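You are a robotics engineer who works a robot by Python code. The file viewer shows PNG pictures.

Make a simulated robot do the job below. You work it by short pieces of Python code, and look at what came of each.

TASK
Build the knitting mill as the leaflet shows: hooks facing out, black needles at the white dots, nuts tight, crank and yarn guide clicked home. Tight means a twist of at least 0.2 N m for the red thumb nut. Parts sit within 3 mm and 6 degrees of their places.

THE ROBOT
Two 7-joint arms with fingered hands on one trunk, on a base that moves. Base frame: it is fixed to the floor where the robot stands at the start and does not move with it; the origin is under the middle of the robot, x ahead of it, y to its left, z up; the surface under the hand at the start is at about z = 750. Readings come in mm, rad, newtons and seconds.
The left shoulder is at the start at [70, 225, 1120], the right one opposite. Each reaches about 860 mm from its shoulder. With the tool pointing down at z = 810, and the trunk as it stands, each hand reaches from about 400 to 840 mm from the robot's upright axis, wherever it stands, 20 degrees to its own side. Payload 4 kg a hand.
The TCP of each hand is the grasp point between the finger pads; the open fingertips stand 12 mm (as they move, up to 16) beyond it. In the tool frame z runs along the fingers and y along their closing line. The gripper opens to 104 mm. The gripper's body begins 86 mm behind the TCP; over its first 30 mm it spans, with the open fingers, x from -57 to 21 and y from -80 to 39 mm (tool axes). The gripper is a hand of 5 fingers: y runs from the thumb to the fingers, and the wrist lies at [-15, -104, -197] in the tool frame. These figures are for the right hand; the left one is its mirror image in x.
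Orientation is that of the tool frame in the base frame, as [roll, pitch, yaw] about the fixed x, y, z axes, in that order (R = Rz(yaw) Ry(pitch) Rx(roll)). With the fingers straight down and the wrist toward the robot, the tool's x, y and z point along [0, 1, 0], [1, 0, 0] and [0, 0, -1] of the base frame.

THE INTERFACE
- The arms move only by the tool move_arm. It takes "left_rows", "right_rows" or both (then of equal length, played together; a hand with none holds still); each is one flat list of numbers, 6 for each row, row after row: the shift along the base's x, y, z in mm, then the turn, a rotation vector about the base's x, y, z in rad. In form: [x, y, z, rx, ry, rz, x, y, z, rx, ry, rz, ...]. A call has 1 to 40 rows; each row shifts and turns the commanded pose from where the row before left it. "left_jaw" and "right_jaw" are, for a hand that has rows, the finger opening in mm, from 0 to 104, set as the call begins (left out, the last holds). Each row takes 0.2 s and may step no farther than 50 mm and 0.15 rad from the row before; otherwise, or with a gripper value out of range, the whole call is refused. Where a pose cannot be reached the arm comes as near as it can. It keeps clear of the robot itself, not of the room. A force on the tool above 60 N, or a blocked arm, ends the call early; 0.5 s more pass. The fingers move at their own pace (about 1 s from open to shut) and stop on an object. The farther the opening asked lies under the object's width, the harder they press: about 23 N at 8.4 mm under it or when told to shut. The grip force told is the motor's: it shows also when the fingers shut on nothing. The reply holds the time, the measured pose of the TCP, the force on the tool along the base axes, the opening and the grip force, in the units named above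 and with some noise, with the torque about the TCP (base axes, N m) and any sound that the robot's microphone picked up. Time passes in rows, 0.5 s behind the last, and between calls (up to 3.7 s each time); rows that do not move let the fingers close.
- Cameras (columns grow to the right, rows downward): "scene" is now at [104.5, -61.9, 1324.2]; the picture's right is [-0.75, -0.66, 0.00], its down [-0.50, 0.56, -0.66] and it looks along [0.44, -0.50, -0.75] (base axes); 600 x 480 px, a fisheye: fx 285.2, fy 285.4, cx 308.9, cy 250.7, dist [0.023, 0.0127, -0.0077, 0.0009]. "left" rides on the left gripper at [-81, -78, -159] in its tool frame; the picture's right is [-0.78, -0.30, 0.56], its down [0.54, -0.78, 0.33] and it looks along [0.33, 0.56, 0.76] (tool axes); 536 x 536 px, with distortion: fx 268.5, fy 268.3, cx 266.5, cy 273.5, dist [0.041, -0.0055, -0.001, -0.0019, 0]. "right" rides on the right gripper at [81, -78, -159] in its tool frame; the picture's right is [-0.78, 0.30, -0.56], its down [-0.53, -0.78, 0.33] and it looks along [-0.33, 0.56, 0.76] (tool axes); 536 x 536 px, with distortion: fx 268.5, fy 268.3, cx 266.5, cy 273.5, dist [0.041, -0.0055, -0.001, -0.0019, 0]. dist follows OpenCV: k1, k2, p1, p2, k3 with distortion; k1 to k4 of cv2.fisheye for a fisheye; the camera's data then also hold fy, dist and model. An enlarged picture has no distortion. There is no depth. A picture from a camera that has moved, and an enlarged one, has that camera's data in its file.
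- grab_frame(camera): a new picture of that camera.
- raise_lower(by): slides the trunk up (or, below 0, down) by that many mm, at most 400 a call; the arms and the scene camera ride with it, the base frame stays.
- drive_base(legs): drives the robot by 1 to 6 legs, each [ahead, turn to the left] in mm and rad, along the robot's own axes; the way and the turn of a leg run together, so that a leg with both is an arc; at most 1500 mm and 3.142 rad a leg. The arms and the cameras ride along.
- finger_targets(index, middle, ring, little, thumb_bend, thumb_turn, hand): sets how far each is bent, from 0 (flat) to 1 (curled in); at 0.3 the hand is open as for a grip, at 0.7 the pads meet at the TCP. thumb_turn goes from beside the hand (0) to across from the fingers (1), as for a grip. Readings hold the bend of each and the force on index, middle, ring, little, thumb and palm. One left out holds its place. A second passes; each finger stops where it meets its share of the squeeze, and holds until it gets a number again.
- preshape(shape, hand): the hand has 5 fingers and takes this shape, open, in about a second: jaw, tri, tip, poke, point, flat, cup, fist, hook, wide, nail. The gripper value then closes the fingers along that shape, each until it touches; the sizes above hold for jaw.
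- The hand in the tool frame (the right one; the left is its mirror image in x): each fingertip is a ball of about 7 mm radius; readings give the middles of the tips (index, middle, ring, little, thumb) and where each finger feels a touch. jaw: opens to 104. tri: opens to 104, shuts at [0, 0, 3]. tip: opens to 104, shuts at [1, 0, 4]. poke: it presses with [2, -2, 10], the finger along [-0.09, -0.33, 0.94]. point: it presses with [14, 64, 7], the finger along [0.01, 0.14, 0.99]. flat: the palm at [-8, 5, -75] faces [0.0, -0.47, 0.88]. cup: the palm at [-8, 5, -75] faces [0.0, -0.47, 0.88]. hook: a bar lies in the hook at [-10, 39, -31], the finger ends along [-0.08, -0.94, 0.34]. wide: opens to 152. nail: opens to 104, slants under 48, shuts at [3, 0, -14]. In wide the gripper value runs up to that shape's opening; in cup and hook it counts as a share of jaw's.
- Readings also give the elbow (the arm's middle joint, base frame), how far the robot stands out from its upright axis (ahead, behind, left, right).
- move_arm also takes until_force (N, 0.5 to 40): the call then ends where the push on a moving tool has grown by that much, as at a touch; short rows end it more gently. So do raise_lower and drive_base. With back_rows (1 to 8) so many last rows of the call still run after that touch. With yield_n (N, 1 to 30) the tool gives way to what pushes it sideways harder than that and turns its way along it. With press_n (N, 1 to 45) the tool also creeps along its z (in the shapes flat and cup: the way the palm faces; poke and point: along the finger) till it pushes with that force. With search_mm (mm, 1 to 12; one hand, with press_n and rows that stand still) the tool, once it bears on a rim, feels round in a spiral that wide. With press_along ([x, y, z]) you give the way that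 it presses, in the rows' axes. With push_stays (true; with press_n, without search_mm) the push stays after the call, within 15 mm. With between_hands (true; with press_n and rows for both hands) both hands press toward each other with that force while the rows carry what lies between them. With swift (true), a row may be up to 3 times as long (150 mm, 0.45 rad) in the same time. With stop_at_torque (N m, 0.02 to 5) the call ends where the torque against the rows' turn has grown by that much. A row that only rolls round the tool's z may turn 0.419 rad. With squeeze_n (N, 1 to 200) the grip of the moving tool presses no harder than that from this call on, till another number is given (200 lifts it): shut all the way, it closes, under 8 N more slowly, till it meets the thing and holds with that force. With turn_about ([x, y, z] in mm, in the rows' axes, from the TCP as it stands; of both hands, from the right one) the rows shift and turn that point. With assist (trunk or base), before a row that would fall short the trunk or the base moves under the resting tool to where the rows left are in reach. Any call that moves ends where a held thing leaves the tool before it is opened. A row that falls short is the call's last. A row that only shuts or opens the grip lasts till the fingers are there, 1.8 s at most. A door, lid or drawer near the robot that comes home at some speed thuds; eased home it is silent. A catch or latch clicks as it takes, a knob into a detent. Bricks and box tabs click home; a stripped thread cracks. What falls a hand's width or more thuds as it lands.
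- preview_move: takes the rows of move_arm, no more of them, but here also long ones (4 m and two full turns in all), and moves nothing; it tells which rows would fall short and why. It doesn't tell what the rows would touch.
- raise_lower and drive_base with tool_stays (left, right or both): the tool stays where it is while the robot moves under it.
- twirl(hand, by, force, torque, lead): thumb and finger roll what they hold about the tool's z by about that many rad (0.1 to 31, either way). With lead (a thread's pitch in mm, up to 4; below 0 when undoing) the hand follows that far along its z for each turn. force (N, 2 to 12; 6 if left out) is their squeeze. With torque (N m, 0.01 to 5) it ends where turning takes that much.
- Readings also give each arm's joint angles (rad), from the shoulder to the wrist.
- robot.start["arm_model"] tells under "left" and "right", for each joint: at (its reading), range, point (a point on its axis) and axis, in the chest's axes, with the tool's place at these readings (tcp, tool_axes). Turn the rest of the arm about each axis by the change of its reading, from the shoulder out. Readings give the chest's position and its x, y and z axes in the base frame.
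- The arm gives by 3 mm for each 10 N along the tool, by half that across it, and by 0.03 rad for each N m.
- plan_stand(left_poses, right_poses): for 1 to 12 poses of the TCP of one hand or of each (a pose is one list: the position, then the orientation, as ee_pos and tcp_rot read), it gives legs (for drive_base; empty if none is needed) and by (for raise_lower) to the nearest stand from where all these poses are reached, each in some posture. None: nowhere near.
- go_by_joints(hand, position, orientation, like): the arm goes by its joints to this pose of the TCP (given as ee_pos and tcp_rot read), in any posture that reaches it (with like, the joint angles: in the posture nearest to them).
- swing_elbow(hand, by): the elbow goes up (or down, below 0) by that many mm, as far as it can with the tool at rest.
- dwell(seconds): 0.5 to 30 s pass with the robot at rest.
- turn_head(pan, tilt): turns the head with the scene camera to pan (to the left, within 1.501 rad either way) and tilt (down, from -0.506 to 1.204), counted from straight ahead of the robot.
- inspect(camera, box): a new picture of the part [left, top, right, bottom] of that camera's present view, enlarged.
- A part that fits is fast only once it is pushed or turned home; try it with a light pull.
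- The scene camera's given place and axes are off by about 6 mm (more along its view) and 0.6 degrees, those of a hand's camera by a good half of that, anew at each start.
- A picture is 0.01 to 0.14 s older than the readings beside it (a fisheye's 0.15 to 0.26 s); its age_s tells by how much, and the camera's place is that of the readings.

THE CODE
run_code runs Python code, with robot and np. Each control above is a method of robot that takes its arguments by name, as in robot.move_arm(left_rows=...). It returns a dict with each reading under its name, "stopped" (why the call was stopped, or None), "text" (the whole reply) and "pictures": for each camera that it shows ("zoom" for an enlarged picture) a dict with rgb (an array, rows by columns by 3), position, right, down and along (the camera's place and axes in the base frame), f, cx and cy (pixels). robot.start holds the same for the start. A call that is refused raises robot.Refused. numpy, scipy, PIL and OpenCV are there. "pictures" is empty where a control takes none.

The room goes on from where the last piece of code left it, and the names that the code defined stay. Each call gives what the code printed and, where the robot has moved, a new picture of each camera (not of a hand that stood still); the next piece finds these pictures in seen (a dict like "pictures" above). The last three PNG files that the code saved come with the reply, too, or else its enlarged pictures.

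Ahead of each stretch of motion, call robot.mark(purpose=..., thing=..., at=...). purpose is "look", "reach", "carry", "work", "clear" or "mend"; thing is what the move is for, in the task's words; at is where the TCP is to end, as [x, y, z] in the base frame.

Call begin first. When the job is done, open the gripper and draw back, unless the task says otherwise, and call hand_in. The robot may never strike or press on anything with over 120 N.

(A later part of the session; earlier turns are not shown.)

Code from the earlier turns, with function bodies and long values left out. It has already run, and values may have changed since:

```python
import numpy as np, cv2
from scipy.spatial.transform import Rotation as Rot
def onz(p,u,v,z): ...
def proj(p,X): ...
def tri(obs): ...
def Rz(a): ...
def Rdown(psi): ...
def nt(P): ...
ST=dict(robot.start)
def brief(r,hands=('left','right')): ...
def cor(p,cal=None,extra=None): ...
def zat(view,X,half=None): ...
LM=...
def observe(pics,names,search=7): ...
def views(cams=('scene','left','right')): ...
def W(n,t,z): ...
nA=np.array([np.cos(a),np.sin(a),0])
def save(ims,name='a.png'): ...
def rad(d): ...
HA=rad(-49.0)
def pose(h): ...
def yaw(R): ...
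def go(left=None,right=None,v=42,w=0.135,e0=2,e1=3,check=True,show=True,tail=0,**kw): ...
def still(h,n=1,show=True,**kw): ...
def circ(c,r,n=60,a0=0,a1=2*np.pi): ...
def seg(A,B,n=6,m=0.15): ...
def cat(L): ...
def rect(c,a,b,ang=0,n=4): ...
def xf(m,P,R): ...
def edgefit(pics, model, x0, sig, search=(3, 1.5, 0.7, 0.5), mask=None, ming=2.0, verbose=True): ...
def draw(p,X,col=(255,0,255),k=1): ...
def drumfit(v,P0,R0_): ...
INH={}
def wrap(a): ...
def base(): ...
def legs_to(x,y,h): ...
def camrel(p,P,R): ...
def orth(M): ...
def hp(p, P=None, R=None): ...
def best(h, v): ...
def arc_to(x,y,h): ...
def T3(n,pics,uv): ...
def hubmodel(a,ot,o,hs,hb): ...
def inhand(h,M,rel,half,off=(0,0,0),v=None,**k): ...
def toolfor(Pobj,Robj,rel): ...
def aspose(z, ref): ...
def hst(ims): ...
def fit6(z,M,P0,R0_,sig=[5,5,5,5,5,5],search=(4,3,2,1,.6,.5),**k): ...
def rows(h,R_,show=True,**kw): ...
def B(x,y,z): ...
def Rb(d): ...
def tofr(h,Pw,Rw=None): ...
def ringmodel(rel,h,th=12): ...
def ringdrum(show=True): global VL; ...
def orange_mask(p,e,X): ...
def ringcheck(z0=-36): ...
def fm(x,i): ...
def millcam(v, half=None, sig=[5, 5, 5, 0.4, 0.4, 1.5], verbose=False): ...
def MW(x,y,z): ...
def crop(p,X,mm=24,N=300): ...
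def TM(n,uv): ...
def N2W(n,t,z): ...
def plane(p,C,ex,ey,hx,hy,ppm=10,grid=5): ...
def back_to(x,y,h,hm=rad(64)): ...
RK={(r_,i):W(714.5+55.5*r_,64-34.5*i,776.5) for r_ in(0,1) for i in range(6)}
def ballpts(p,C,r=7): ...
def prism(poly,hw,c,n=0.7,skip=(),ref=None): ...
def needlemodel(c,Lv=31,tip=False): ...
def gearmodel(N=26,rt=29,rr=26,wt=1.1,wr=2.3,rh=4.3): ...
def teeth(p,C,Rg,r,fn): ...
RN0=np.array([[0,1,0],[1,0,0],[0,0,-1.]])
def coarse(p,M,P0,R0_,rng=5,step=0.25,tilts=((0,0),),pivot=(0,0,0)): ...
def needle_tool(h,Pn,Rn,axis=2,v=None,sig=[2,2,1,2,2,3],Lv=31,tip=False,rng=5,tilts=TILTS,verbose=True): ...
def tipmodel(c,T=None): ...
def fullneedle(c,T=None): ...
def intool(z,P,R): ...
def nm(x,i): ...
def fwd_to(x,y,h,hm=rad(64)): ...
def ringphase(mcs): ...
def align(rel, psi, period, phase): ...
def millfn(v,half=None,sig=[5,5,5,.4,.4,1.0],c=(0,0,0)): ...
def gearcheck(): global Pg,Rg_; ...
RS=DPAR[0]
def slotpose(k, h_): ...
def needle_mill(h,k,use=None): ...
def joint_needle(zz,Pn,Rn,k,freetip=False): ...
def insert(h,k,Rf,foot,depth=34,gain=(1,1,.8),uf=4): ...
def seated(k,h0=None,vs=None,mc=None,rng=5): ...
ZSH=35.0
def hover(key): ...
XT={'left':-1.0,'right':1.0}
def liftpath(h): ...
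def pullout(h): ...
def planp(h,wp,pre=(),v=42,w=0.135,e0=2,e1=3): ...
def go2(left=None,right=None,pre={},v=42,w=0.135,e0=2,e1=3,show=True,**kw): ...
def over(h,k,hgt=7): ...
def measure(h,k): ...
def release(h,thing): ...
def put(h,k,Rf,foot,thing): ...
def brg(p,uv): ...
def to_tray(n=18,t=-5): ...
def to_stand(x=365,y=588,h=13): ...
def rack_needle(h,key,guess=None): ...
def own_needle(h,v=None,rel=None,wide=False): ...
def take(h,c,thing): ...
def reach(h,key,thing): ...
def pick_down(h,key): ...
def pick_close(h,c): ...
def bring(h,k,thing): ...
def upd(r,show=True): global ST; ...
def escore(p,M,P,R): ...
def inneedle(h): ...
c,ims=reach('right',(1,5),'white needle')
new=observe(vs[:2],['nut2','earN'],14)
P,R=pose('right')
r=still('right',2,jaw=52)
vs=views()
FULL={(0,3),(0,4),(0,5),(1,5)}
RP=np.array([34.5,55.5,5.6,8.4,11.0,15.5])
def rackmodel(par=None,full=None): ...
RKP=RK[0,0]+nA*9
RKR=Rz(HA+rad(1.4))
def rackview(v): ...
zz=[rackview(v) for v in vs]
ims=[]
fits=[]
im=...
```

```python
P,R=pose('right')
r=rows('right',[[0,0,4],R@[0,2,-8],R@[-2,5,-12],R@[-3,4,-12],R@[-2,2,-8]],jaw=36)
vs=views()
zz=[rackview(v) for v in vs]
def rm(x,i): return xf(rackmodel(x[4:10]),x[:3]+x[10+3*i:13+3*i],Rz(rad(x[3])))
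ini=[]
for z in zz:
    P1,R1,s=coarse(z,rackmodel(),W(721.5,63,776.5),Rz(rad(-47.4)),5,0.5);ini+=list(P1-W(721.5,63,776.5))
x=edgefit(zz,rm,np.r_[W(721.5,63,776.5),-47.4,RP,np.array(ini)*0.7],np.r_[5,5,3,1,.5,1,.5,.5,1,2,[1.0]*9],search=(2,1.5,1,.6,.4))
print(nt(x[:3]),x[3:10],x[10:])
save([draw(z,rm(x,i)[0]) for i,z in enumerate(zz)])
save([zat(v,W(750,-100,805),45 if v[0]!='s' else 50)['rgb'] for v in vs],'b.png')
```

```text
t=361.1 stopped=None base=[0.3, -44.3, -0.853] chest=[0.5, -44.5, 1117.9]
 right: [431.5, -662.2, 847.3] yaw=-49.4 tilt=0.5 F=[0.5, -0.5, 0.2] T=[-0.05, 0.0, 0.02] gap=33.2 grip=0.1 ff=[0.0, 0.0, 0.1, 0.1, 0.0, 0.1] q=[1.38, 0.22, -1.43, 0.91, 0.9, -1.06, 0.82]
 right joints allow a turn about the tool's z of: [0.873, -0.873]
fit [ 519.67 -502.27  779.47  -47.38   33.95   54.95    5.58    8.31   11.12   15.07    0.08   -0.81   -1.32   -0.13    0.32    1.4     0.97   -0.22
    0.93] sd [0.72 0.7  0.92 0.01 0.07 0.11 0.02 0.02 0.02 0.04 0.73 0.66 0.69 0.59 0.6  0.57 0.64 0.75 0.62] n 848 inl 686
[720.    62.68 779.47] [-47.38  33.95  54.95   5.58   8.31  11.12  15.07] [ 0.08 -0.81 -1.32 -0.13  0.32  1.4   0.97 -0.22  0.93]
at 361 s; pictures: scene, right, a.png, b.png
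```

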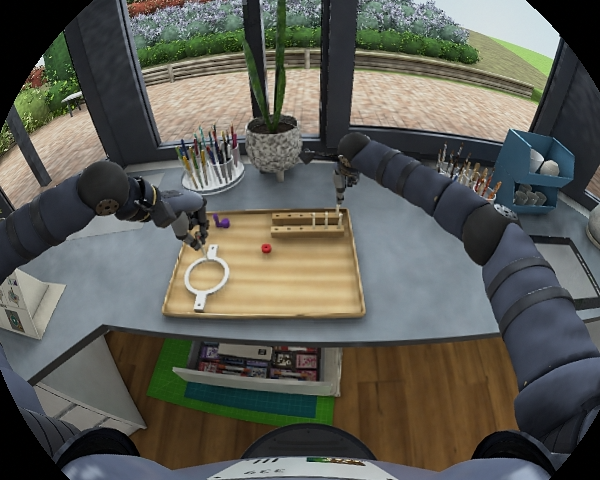

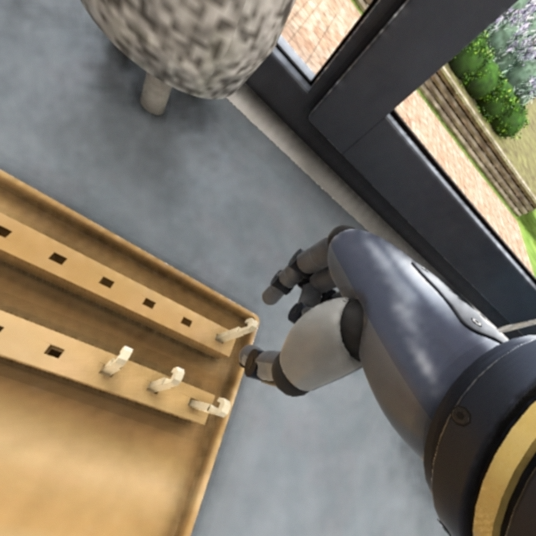

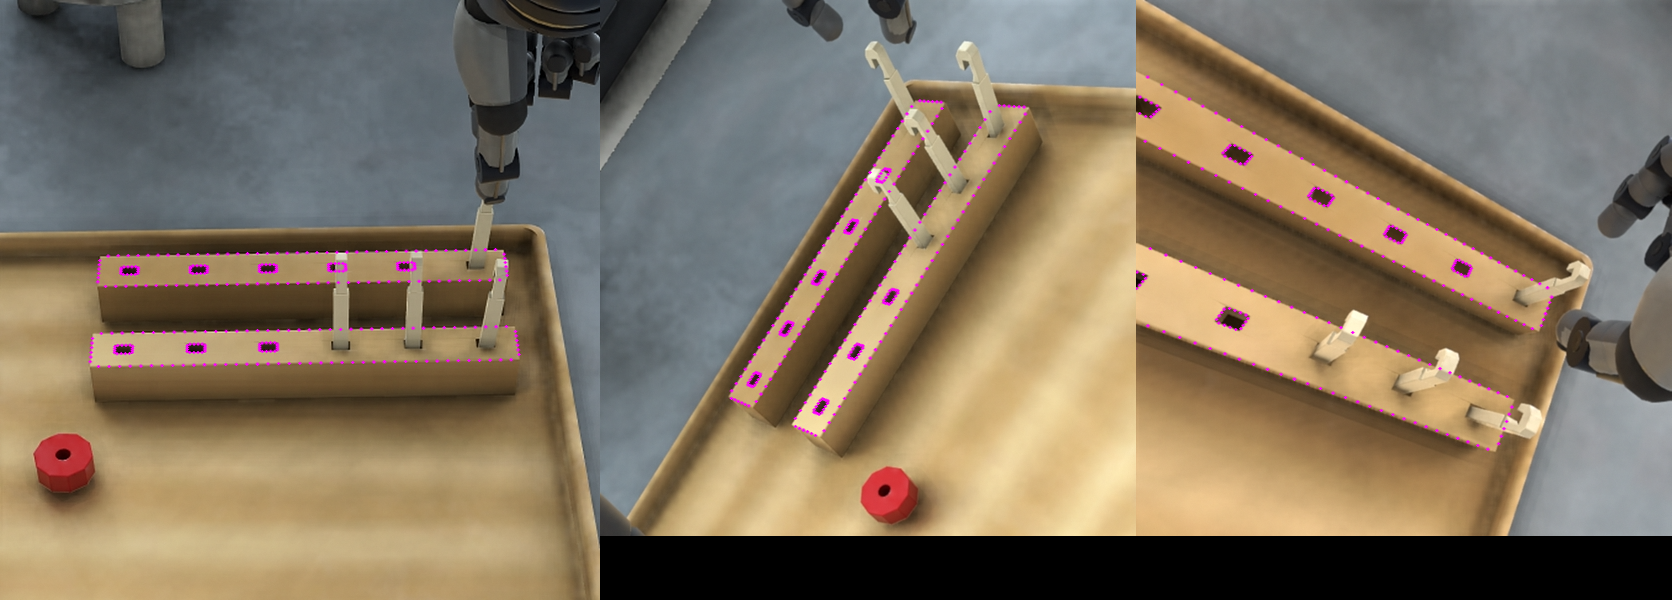

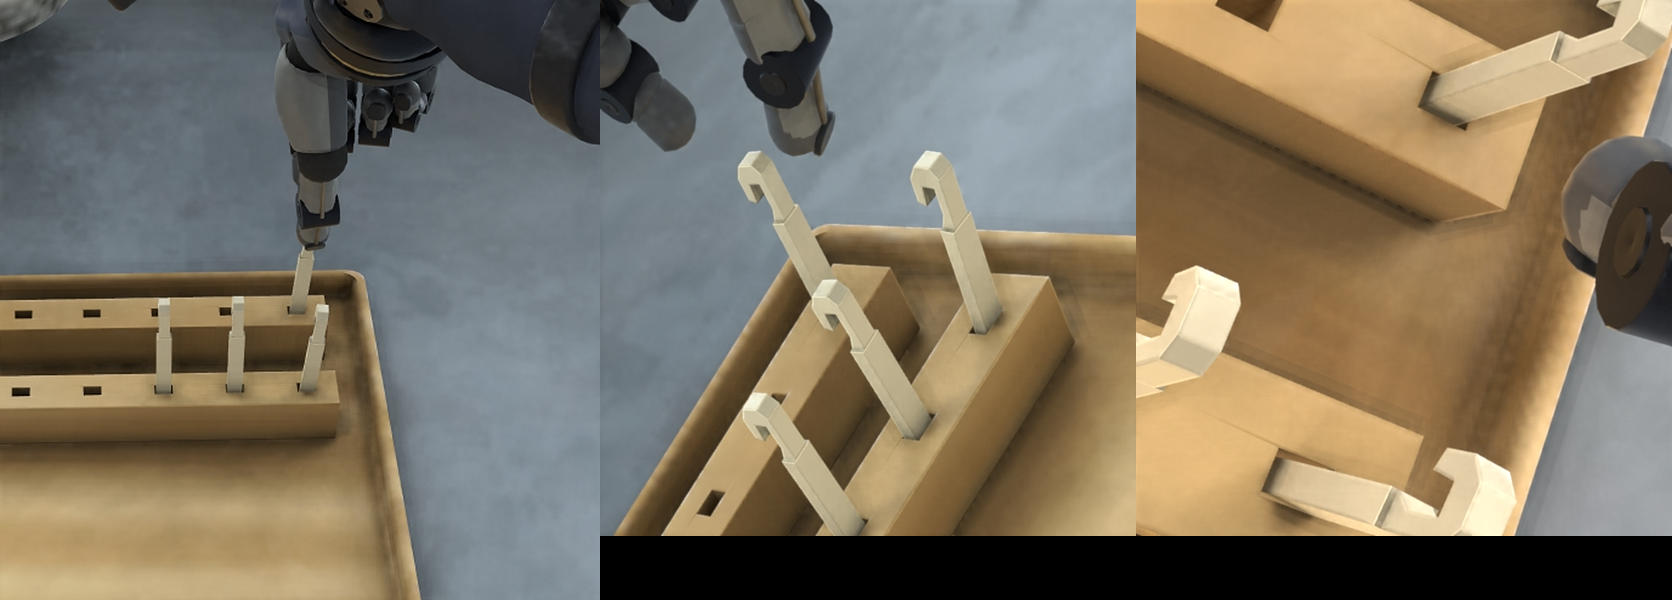

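```python
RP=np.array([34.0,55.0,5.6,8.3,11.1,15.05]);RKP=x[:3].copy();RKR=Rz(rad(x[3]))
def rackfn(v,near=None):
    c=RKP+RKR@(np.array([27,-86,0]) if near is None else near)
    z=cor(zat(v,c,{'s':50,'l':85,'r':85}[v[0]] if near is None else 130));M=rackmodel()
    P1,R1,s=coarse(z,M,RKP,RKR,6,0.5)
    Pk,Rk,im=fit6(z,M,P1,RKR,sig=[4,4,3,.25,.25,1],search=(2,1.5,1,.6,.5),verbose=False)
    def f(z):
        z=cor(z);o=dict(z);o['position']=Rk.T@(z['position']-Pk)
        for k in('right','down','along'): o[k]=Rk.T@z[k]
        return o
    f.Pk,f.Rk,f.im=Pk,Rk,im;return f
rf={vs[0]:rackfn(vs[0]),vs[1]:rackfn(vs[1]),vs[2]:rackfn(vs[2],np.array([27,-120,0]))}
print([nt(f.Pk) for f in rf.values()])
ims=[]
for key in[(1,5),(0,5),(0,4),(0,3)]:
    P0=np.array([55.*key[0],-34.*key[1],34.]);zz=[f(zat(v,RKP+RKR@(P0-[0,0,8]),45 if v[0]!='s' else 50)) for v,f in rf.items()]
    T=[(a,b) for a in(-4,-2,0,2,4) for b in(-4,-2,0,2,4)];obs=[]
    cs_=[coarse(z,needlemodel(z['position']-P0,31),P0,np.eye(3),5,0.4,tilts=T,pivot=(0,0,0)) for z in zz]
    X,e=tri([(z,*proj(z,c_[0])) for z,c_ in zip(zz,cs_)]);R1=cs_[2][1]
    def nm(x,i): return xf(needlemodel(zz[i]['position']-P0,31),x[:3],Rot.from_rotvec(rad(x[3:])).as_matrix()@R1)
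    x=edgefit(zz,nm,np.r_[X,0,0,0],[2,2,2,3,3,5],search=(1.5,1,.6,.4),ming=1,verbose=False)
    print(key,e,x[:3]-P0+[0,0,34],np.degrees(Rot.from_matrix(Rot.from_rotvec(rad(x[3:])).as_matrix()@R1).as_rotvec()))
    ims.append(np.vstack([draw(crop(z,P0-[0,0,8],35,300),nm(x,i)[0]) for i,z in enumerate(zz)]))
save(ims)
```

```text
[array([722.3 ,  62.57, 776.87]), array([720.25,  62.74, 780.19]), array([720.97,  63.44, 779.82])]
(1, 5) [2.25 1.58 0.73] [ 2.5  -2.56 34.38] [ 1.93  2.69 -2.66]
(0, 5) [2.38 2.25 0.46] [-2.12 -2.36 31.94] [ 3.06 -2.45 -6.79]
(0, 4) [1.05 0.95 0.22] [ 2.95  0.41 31.78] [-0.39  4.69 -1.94]
(0, 3) [0.77 0.62 0.26] [ 2.77  0.09 34.59] [-0.57  2.39 -0.26]
at 361 s; pictures: a.png
```

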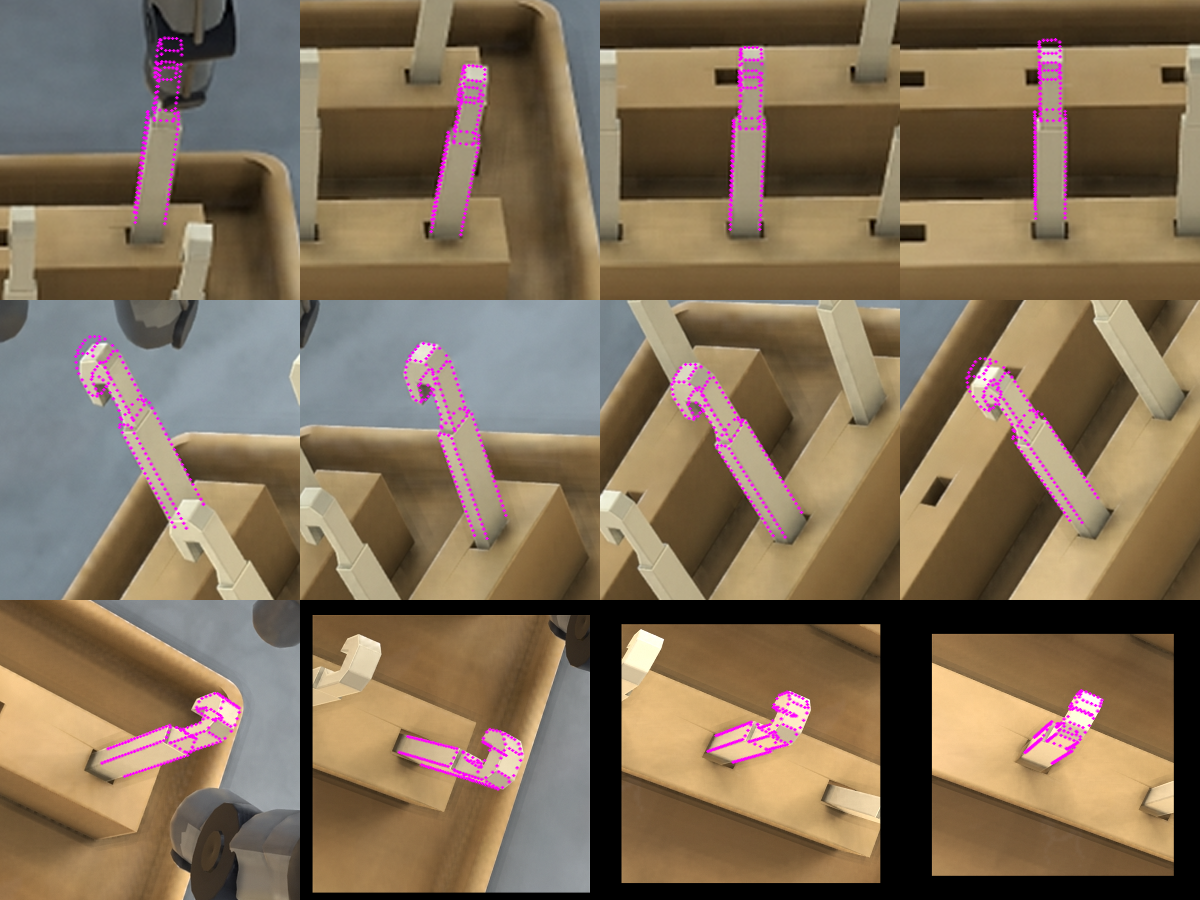

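```python
HR=rad(-47.4)
RK={(r_,i):np.r_[(W(720.6,63.1,0)+Rz(HR)@[55.*r_,-34.*i,0])[:2],776.6] for r_ in(0,1) for i in range(6)}
def hover(key): return [(RK[key]+[0,0,112],Rdown(HR)),(RK[key]+[0,0,74],None)]
T5=[(a,b) for a in(-4,-2,0,2,4) for b in(-4.5,-3,-1.5,0,1.5,3,4.5)]
def rack_needle(h,key,guess=None):
    v=views((h,))[0];P,R=best(h,v);P0=R.T@(RK[key]+[0,0,ZSH]-P);R0_=R.T@Rz(HR)
    if guess is not None: P0[:2]=guess
    Pn,Rn,im=needle_tool(h,P0,R0_,v=v,sig=[2,2,.03,2,2,3],Lv=29,verbose=False,tilts=T5,rng=5.5)
    return Pn,Rn,im,P0
def pick_down(h,key):
    Pn,Rn,im1,P0=rack_needle(h,key)
    c=Pn+Rn@[0,0,-10];print('seen at',Pn,'expected',P0,'lean',np.degrees(Rot.from_matrix(RN0.T@Rn).as_rotvec()))
    if np.linalg.norm((Pn-P0)[:2])>6.5: save([im1]);raise RuntimeError('needle not where expected')
    P,R=pose(h);d=R@np.array([c[0]-XT[h]*0.5,c[1]+0.3,Pn[2]+6.8])
    r=go(**{h:[(P+[d[0],d[1],-10],Rdown(HR),8),(P+d,None)],h+'_jaw':22},v=15,show=False,check=False)
    Pn,Rn,im2,P0=rack_needle(h,key,(0,-.5))
    c=Pn+Rn@[0,0,-10];print('at grip height',c,'F',r[h+'_ft_force'],r[h+'_finger forces'])
    return c,[im1,im2]
def pick_near(h,key,c):
    if abs(c[0])>4 or abs(c[1])>5: raise RuntimeError('off centre')
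    P,R=pose(h);d=R@np.array([c[0]-XT[h]*0.9,c[1]+0.3,0])
    r=rows(h,[d,[0,0,0]],jaw=11,squeeze_n=6,show=False)
    Pn,Rn,im,P0=rack_needle(h,key,(XT[h]*.9,-.3));c=Pn+Rn@[0,0,-10]
    print('nearly shut',c,r[h+'_fingertips'][0],r[h+'_fingertips'][4],r[h+'_finger forces'])
    return c,im
c,ims=pick_down('right',(1,5))
c,im=pick_near('right',(1,5),c)
v=views(('left',))[0];save(ims+[im,zat(v,RK[1,5]+[0,0,35],45)['rgb']])
```

```text
seen at [-0.48  1.26 36.46] expected [ 2.83 -2.28 36.46] lean [ 3.86  4.44 -0.67]
at grip height [-0.   -0.71  3.14] F [-0.9, 0.4, 0.5] [0.0, 0.0, 0.0, 0.0, 0.0, 0.0]
nearly shut [ 1.6  -1.13  2.08] [0.7, 12.2, 4.1] [-0.2, -13.5, 3.5] [0.0, 0.1, 0.0, 0.1, 0.1, 0.1]
at 364 s; pictures: scene, right
```

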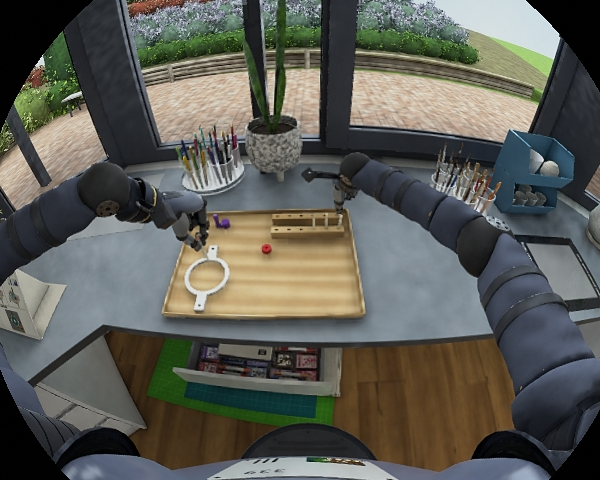

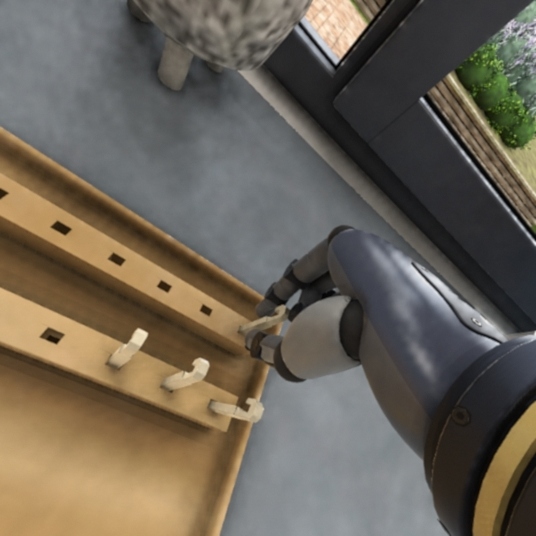

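```python
v=views(('left','scene'));P,R=pose('right');tips=np.array(ST['right_fingertips'])
save([im,zat(v[0],RK[1,5]+[0,0,35],45)['rgb'],crop(cor(zat(v[1],RK[1,5]+[0,0,35])),RK[1,5]+[0,0,35],45,536)['rgb']])
```

```text
at 364 s; pictures: a.png
```

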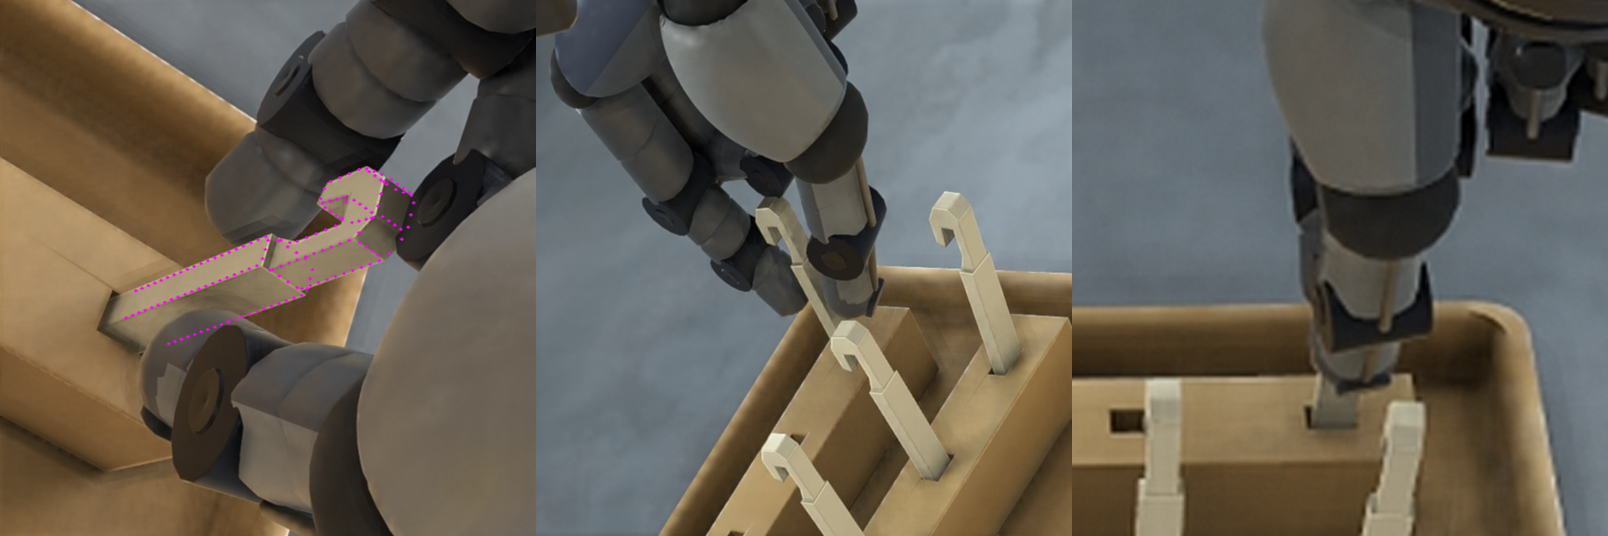

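```python
def pick_close(h,c):
    if abs(c[0])>4 or abs(c[1])>4: raise RuntimeError('off centre')
    P,R=pose(h);e=np.array([c[0]-XT[h]*0.9,c[1]+0.5,0]);e[abs(e)<0.9]=0
    r=rows(h,[R@e]+[[0,0,0]]*2,jaw=0,squeeze_n=6,show=False)
    print('touching',r[h+'_finger forces'],r[h+'_fingertips'][0],r[h+'_fingertips'][4],r[h+'_touch'][0],r[h+'_touch'][4],r[h+'_ft_force'])
    tp=r[h+'_fingertips']
    if abs(tp[0][0]-tp[4][0])>4.5: raise RuntimeError('tips sliding apart')
    r=rows(h,[[0,0,0]]*2,jaw=0,squeeze_n=14,show=False)
    print('closed',r[h+'_finger forces'],r[h+'_fingertips'][0],r[h+'_fingertips'][4],'touch',r[h+'_touch'][0],r[h+'_touch'][4],'F',r[h+'_ft_force'])
    INH[h]=(np.array([XT[h]*0.6,-.4,c[2]-10.]),RN0@Rz(XT[h]*rad(6)))
    if min(r[h+'_finger forces'][0],r[h+'_finger forces'][4])<4: raise RuntimeError('no grip')
im0=take('right',c,'white needle');save([im0])
```

```text
touching [4.6, 0.1, 0.0, 0.1, 5.8, 0.1] [1.2, 6.9, 4.4] [0.1, -8.5, 2.5] [0.9, 2.4, 2.6] [-0.8, -2.8, 3.2] [-0.4, 1.1, 0.7]
closed [13.5, 0.0, 0.0, 0.1, 12.8, 0.0] [1.9, 6.2, 3.5] [0.3, -7.5, 1.7] touch [0.8, 1.9, 4.0] [0.0, -3.6, 2.8] F [0.7, 1.5, 0.4]
None [13.1, 0.0, 0.0, 0.0, 12.8, 0.1]
right needle in hand [ 0.43  0.44 -8.  ] rot [4.07 1.71 5.05] 2.42
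at 370 s; pictures: scene, right, a.png
```

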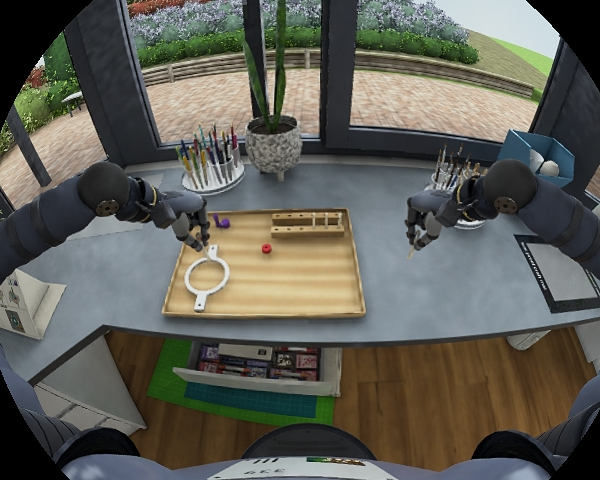

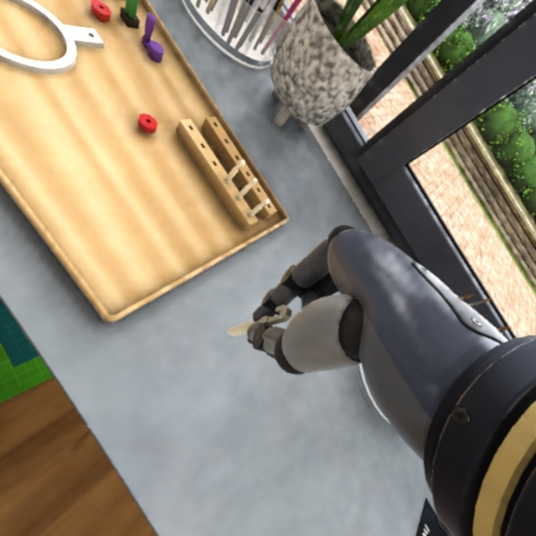

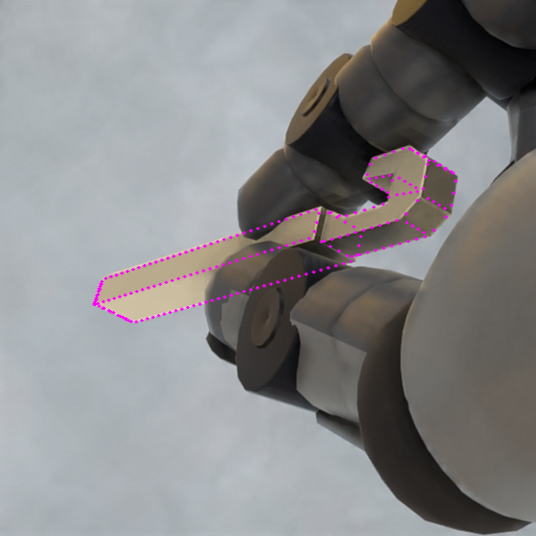

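```python
robot.mark(purpose='carry',thing='white needles',at=MW(*(Rz(rad(120))@[RS,0,14])).tolist())
to_stand(378,585,9)
Rf,foot,im=bring('right',4,'white needle');save([im])
```

```text
at stand [393.1, 573.5, 1119.9] 8.2 None
right needle in hand [-0.02  0.91 -8.04] rot [4.24 2.04 5.16] 2.47
None [1.431, 0.143, -1.419, 1.325, 1.21, -1.002, 0.194]
right needle in hand [-0.11  0.91 -8.1 ] rot [4.33 2.03 5.04] 2.46
coarse [0.71 1.13 0.17] [0.45 0.4  0.41]
fit [-19.97  36.06  63.67   0.09   0.4   -0.74] sd [0.02 0.04 0.04 0.03 0.03 0.18] n 660 inl 318
foot off (radial,tangential,height) [ 1.44 -0.31  8.27] rot err deg [ 0.44 -0.05 -0.78]
at 384 s; pictures: scene, right, left, a.png
```

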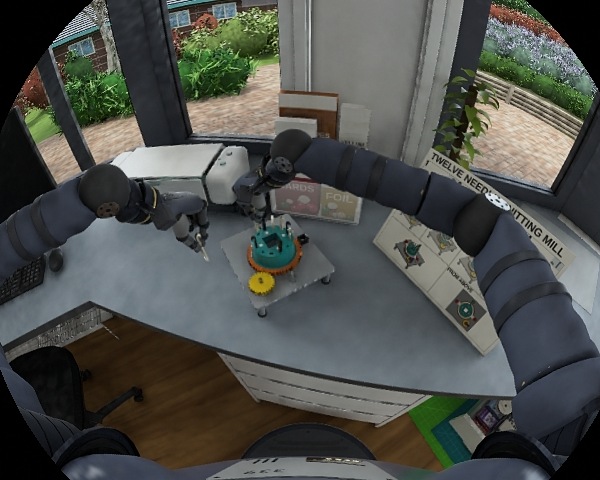

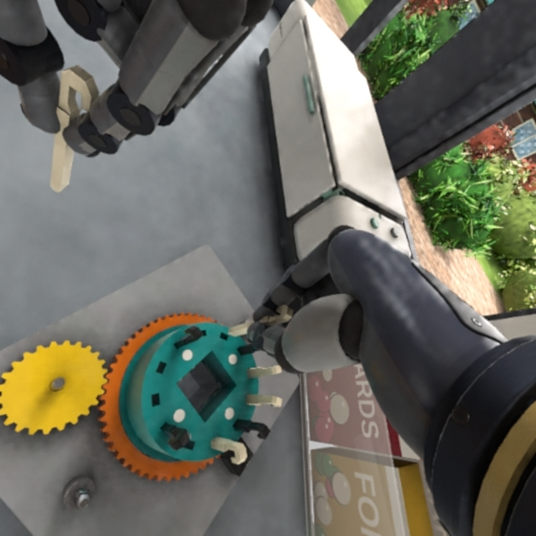

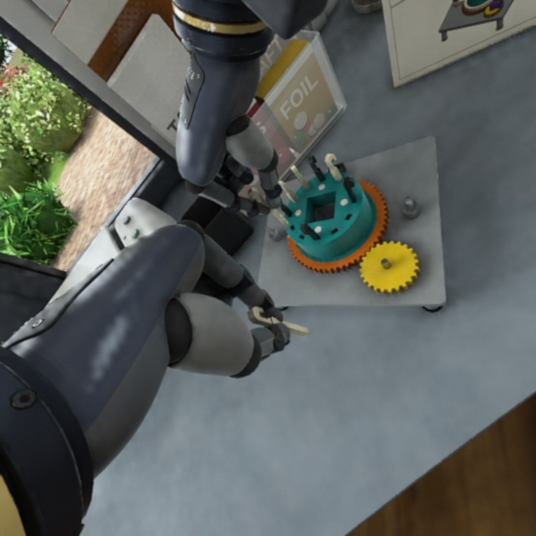

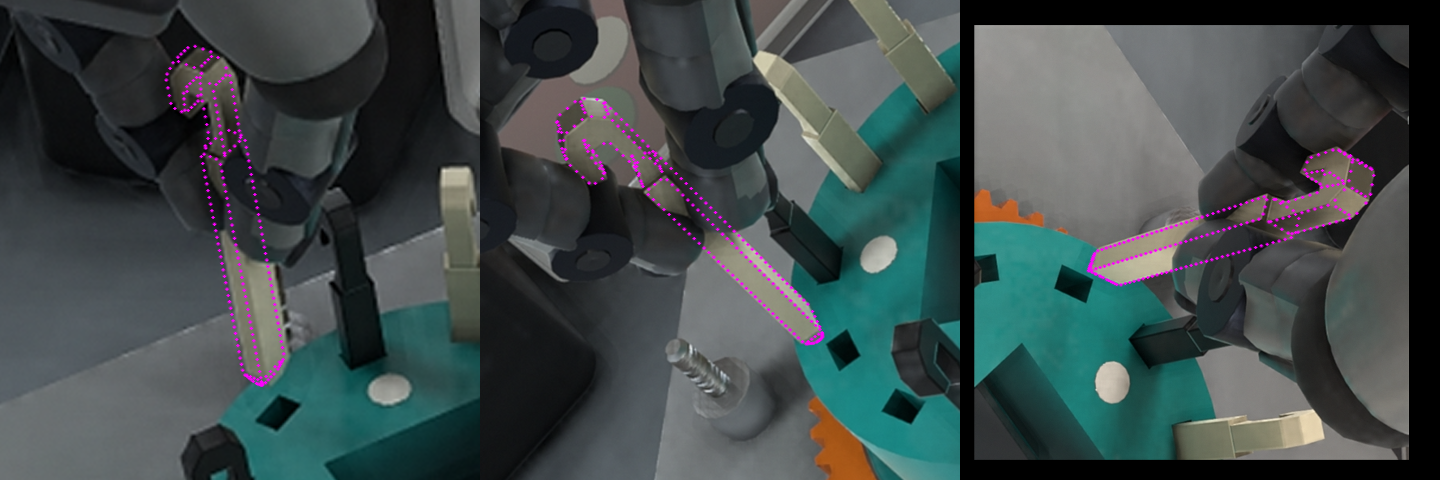

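```python
put('right',4,Rf,foot,'white needle')
im1=seated(4,17.6)
Rf,foot,im=bring('left',8,'white needle');save([im]);save([im1],'b.png')
```

```text
t=387.0 stopped=None base=[394.1, 576.3, 0.145] chest=[393.5, 573.6, 1122.6]
 right: [967.7, 773.8, 866.9] yaw=65.8 tilt=5.2 F=[-0.3, -0.1, 0.0] T=[-0.06, 0.0, -0.02] gap=0.1 grip=14.2 ff=[12.6, 0.0, 0.0, 0.0, 14.3, 0.0] q=[1.36, 0.15, -1.45, 1.32, 1.14, -0.94, 0.19]
 right joints allow a turn about the tool's z of: [1.222, -1.047]
went down 43.6 depth about 35.3
slot 4 shoulder [ 0.52 -0.04 17.83] rot [-0.68 -1.24 -1.17] score 7.72
left needle in hand [ 0.08 -0.02 -6.01] rot [-1.99 -0.44 -7.44] 2.57
None [1.585, 0.232, -1.62, 0.958, 2.143, -1.906, -2.175]
left needle in hand [ 0.19 -0.19 -6.06] rot [-2.05 -0.07 -7.73] 2.56
coarse [-1.63  2.14  0.56] [0.17 0.02 0.16]
fit [-21.88 -33.08  64.69  -0.65   0.21   0.68] sd [0.01 0.02 0.02 0.03 0.02 0.14] n 612 inl 302
foot off (radial,tangential,height) [-0.05 -2.48  9.3 ] rot err deg [-0.08 -0.19  0.52]
at 397 s; pictures: scene, right, left, a.png, b.png
```

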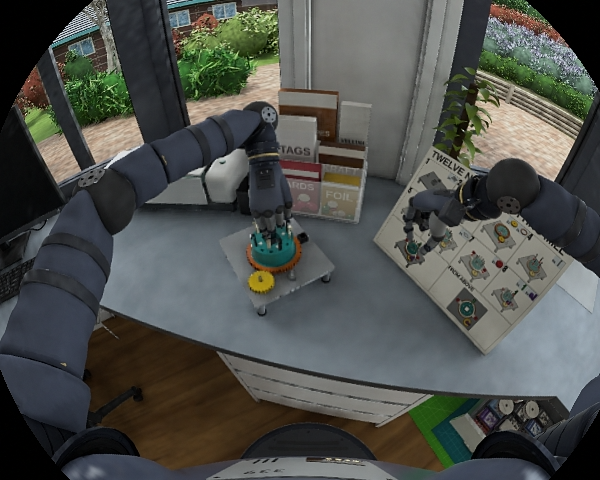

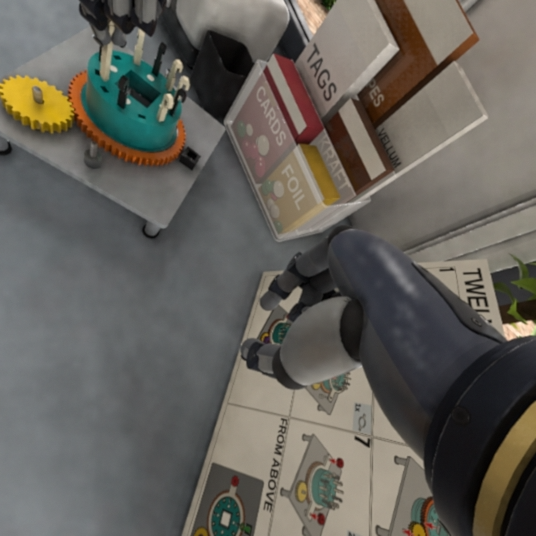

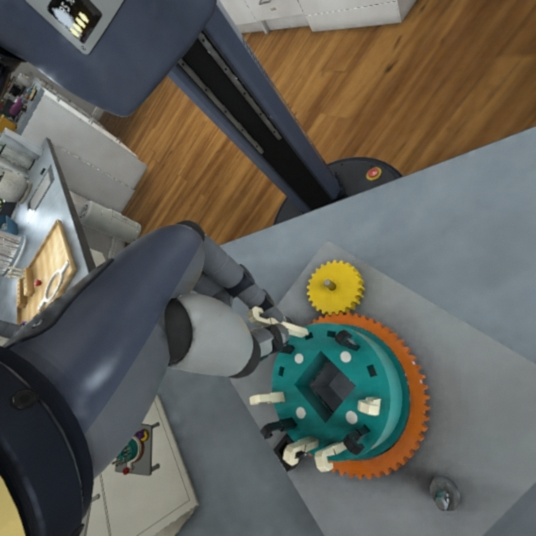

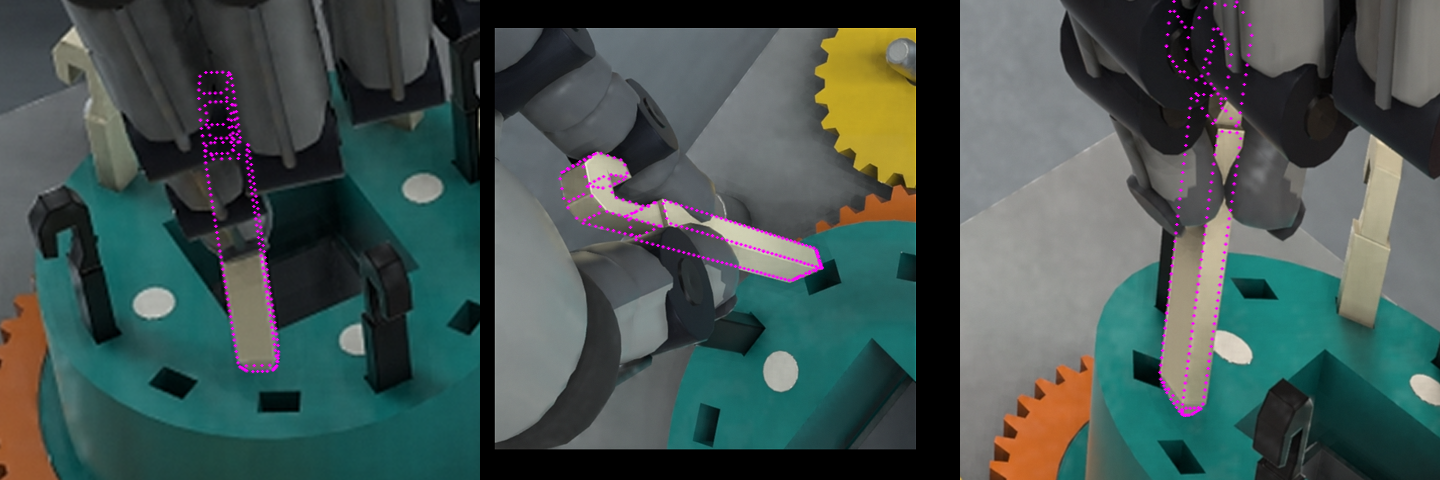

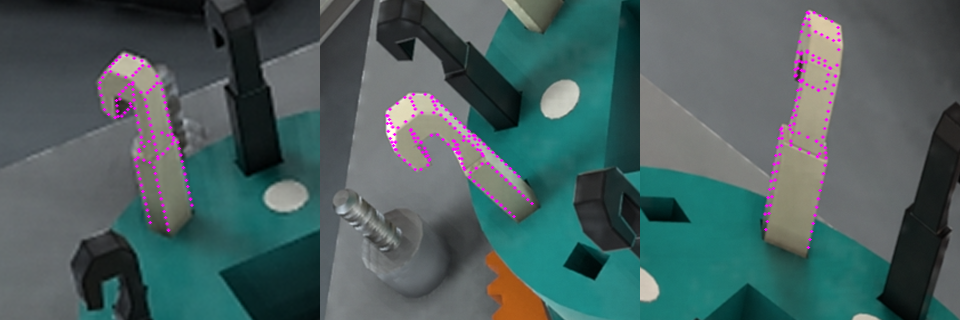

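```python
put('left',8,Rf,foot,'white needle')
im1=seated(8,17.6);save([im1],'b.png')
robot.mark(purpose='reach',thing='white needle',at=(RK[0,3]+[0,0,28]).tolist())
to_tray(15,-35)
c,ims=reach('left',(0,3),'white needle')
c,im=pick_near('left',(0,3),c);save(ims+[im])
```

```text
t=400.0 stopped=None base=[394.0, 576.3, 0.145] chest=[394.3, 574.2, 1118.2]
 left: [916.8, 728.3, 868.1] yaw=-162.8 tilt=1.9 F=[-1.1, 0.9, 0.0] T=[-0.01, 0.02, -0.01] gap=0.0 grip=13.8 ff=[14.7, 0.0, 0.1, 0.0, 13.7, 0.0] q=[1.51, 0.21, -1.63, 0.93, 2.08, -1.86, -2.22]
 left joints allow a turn about the tool's z of: [0.873, -4.887]
went down 45.3 depth about 36.0
slot 8 shoulder [ 0.36 -0.35 17.73] rot [-0.69 -0.    0.74] score 8.31
at tray [   0.5   -40.58 1120.5 ] -50.8 None 
seen at [-1.01  4.27 38.14] expected [ 0.93  0.74 38.15] lean [ 0.62  3.63 -0.18]
at grip height [-1.4  -0.65  3.62] F [0.2, -1.0, 0.5] [0.0, 0.0, 0.0, 0.1, 0.1, 0.0]
nearly shut [-0.44  1.24  3.67] [-1.4, 12.4, 3.9] [0.4, -14.3, 2.5] [0.0, 0.0, 0.1, 0.0, 0.0, 0.0]
at 422 s; pictures: scene, right, left, b.png, a.png
```

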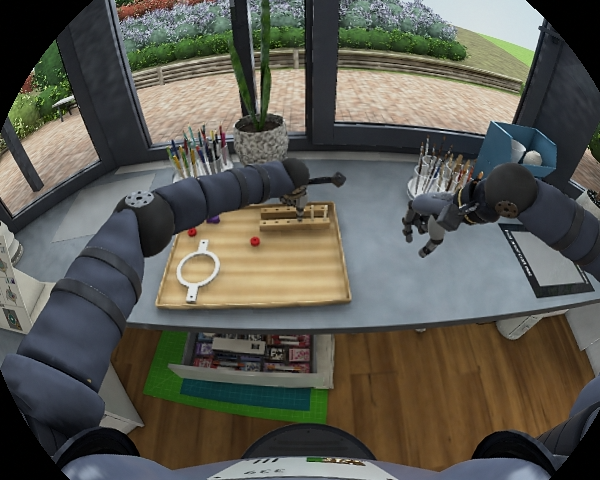

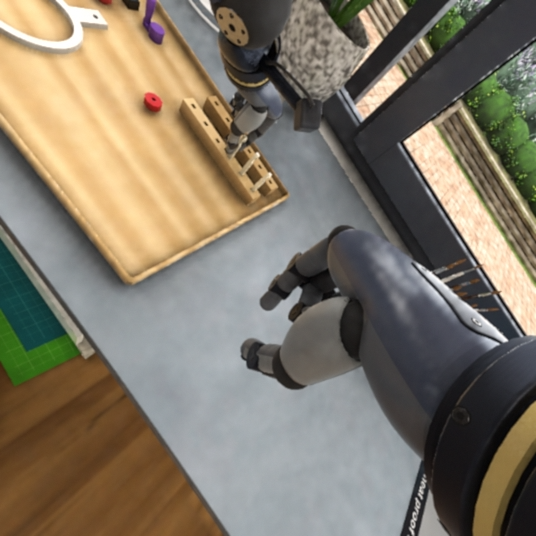

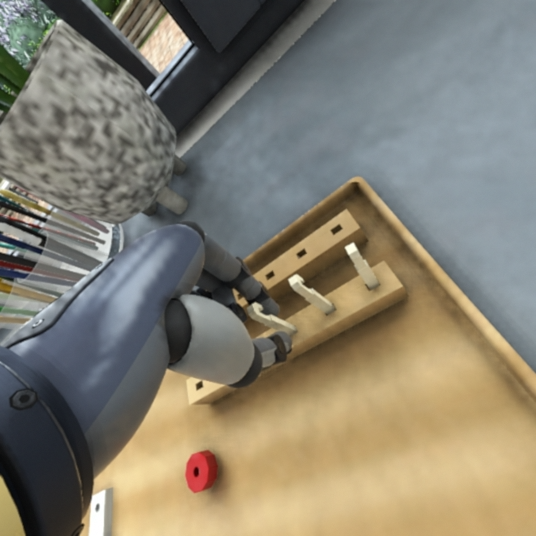

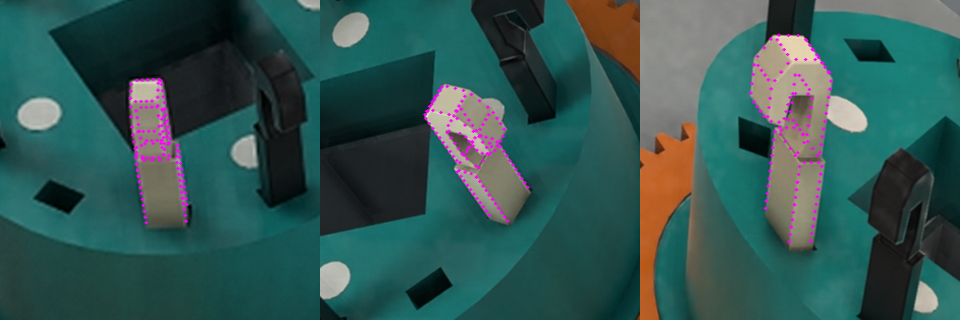

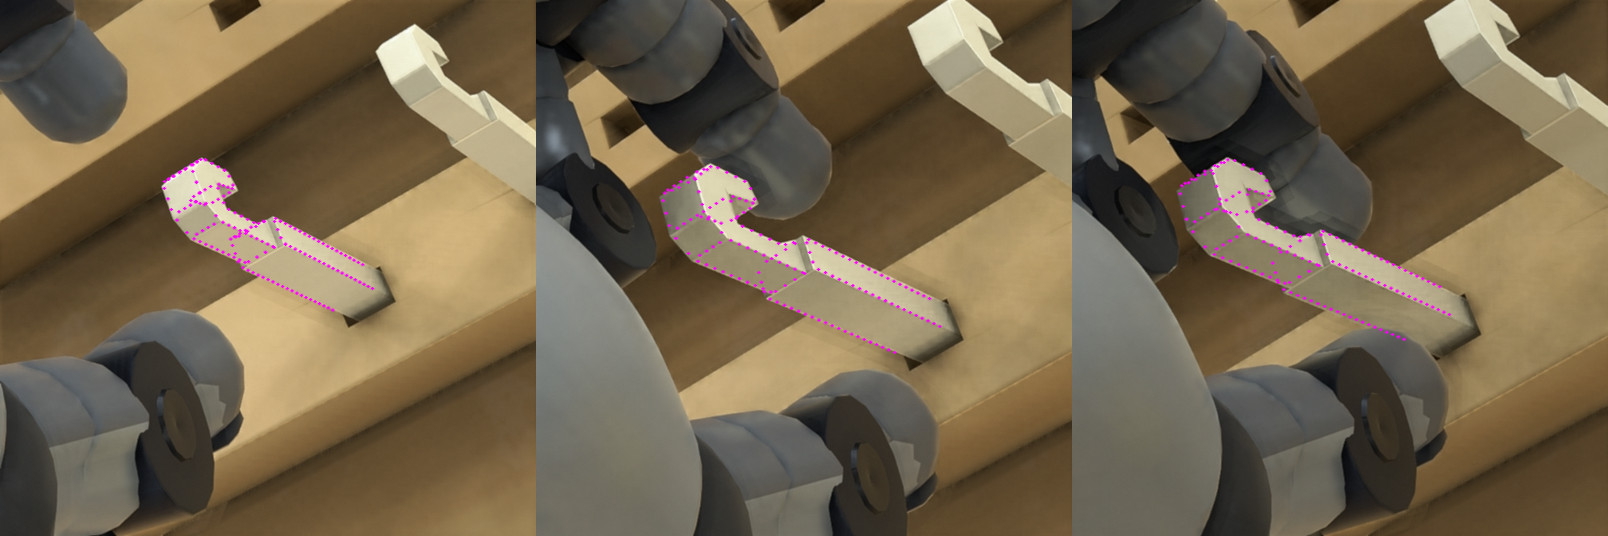

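```python
im0=take('left',c,'white needle')
c,ims=reach('right',(0,4),'white needle')
c,im=pick_near('right',(0,4),c);save([im0,ims[1],im])
```

```text
touching [7.5, 0.1, 0.1, 0.0, 8.0, 0.1] [-2.4, 3.6, 4.3] [-0.4, -13.0, 3.9] [-3.0, 1.8, -13.4] [0.5, -7.8, 2.7] [-0.9, 0.9, 0.8]
closed [13.7, 0.0, 0.1, 0.0, 13.2, 0.0] [-2.2, 4.3, 4.4] [1.0, -8.6, 1.7] touch [-1.4, 0.7, 4.2] [-0.3, -3.7, 2.0] F [-0.6, -0.6, 0.5]
None [13.3, 0.0, 0.1, 0.1, 13.1, 0.1]
left needle in hand [-1.06  0.4  -6.39] rot [-0.03  0.89 -0.89] 2.38
seen at [-0.22  5.73 38.38] expected [ 0.75 -0.94 38.38] lean [ 1.32  6.58 -0.19]
Traceback (most recent call last):
  File "code105", line 3, in <module>
    c,ims=reach('right',(0,4),'white needle')
          ~~~~~^^^^^^^^^^^^^^^^^^^^^^^^^^^^^^
  File "code81", line 34, in reach
    return pick_down(h,key)
  File "code99", line 14, in pick_down
    if np.linalg.norm((Pn-P0)[:2])>6.5: save([im1]);raise RuntimeError('needle not where expected')
                                                    ^^^^^^^^^^^^^^^^^^^^^^^^^^^^^^^^^^^^^^^^^^^^^^^
RuntimeError: needle not where expected
at 432 s; pictures: scene, right, left, a.png
```

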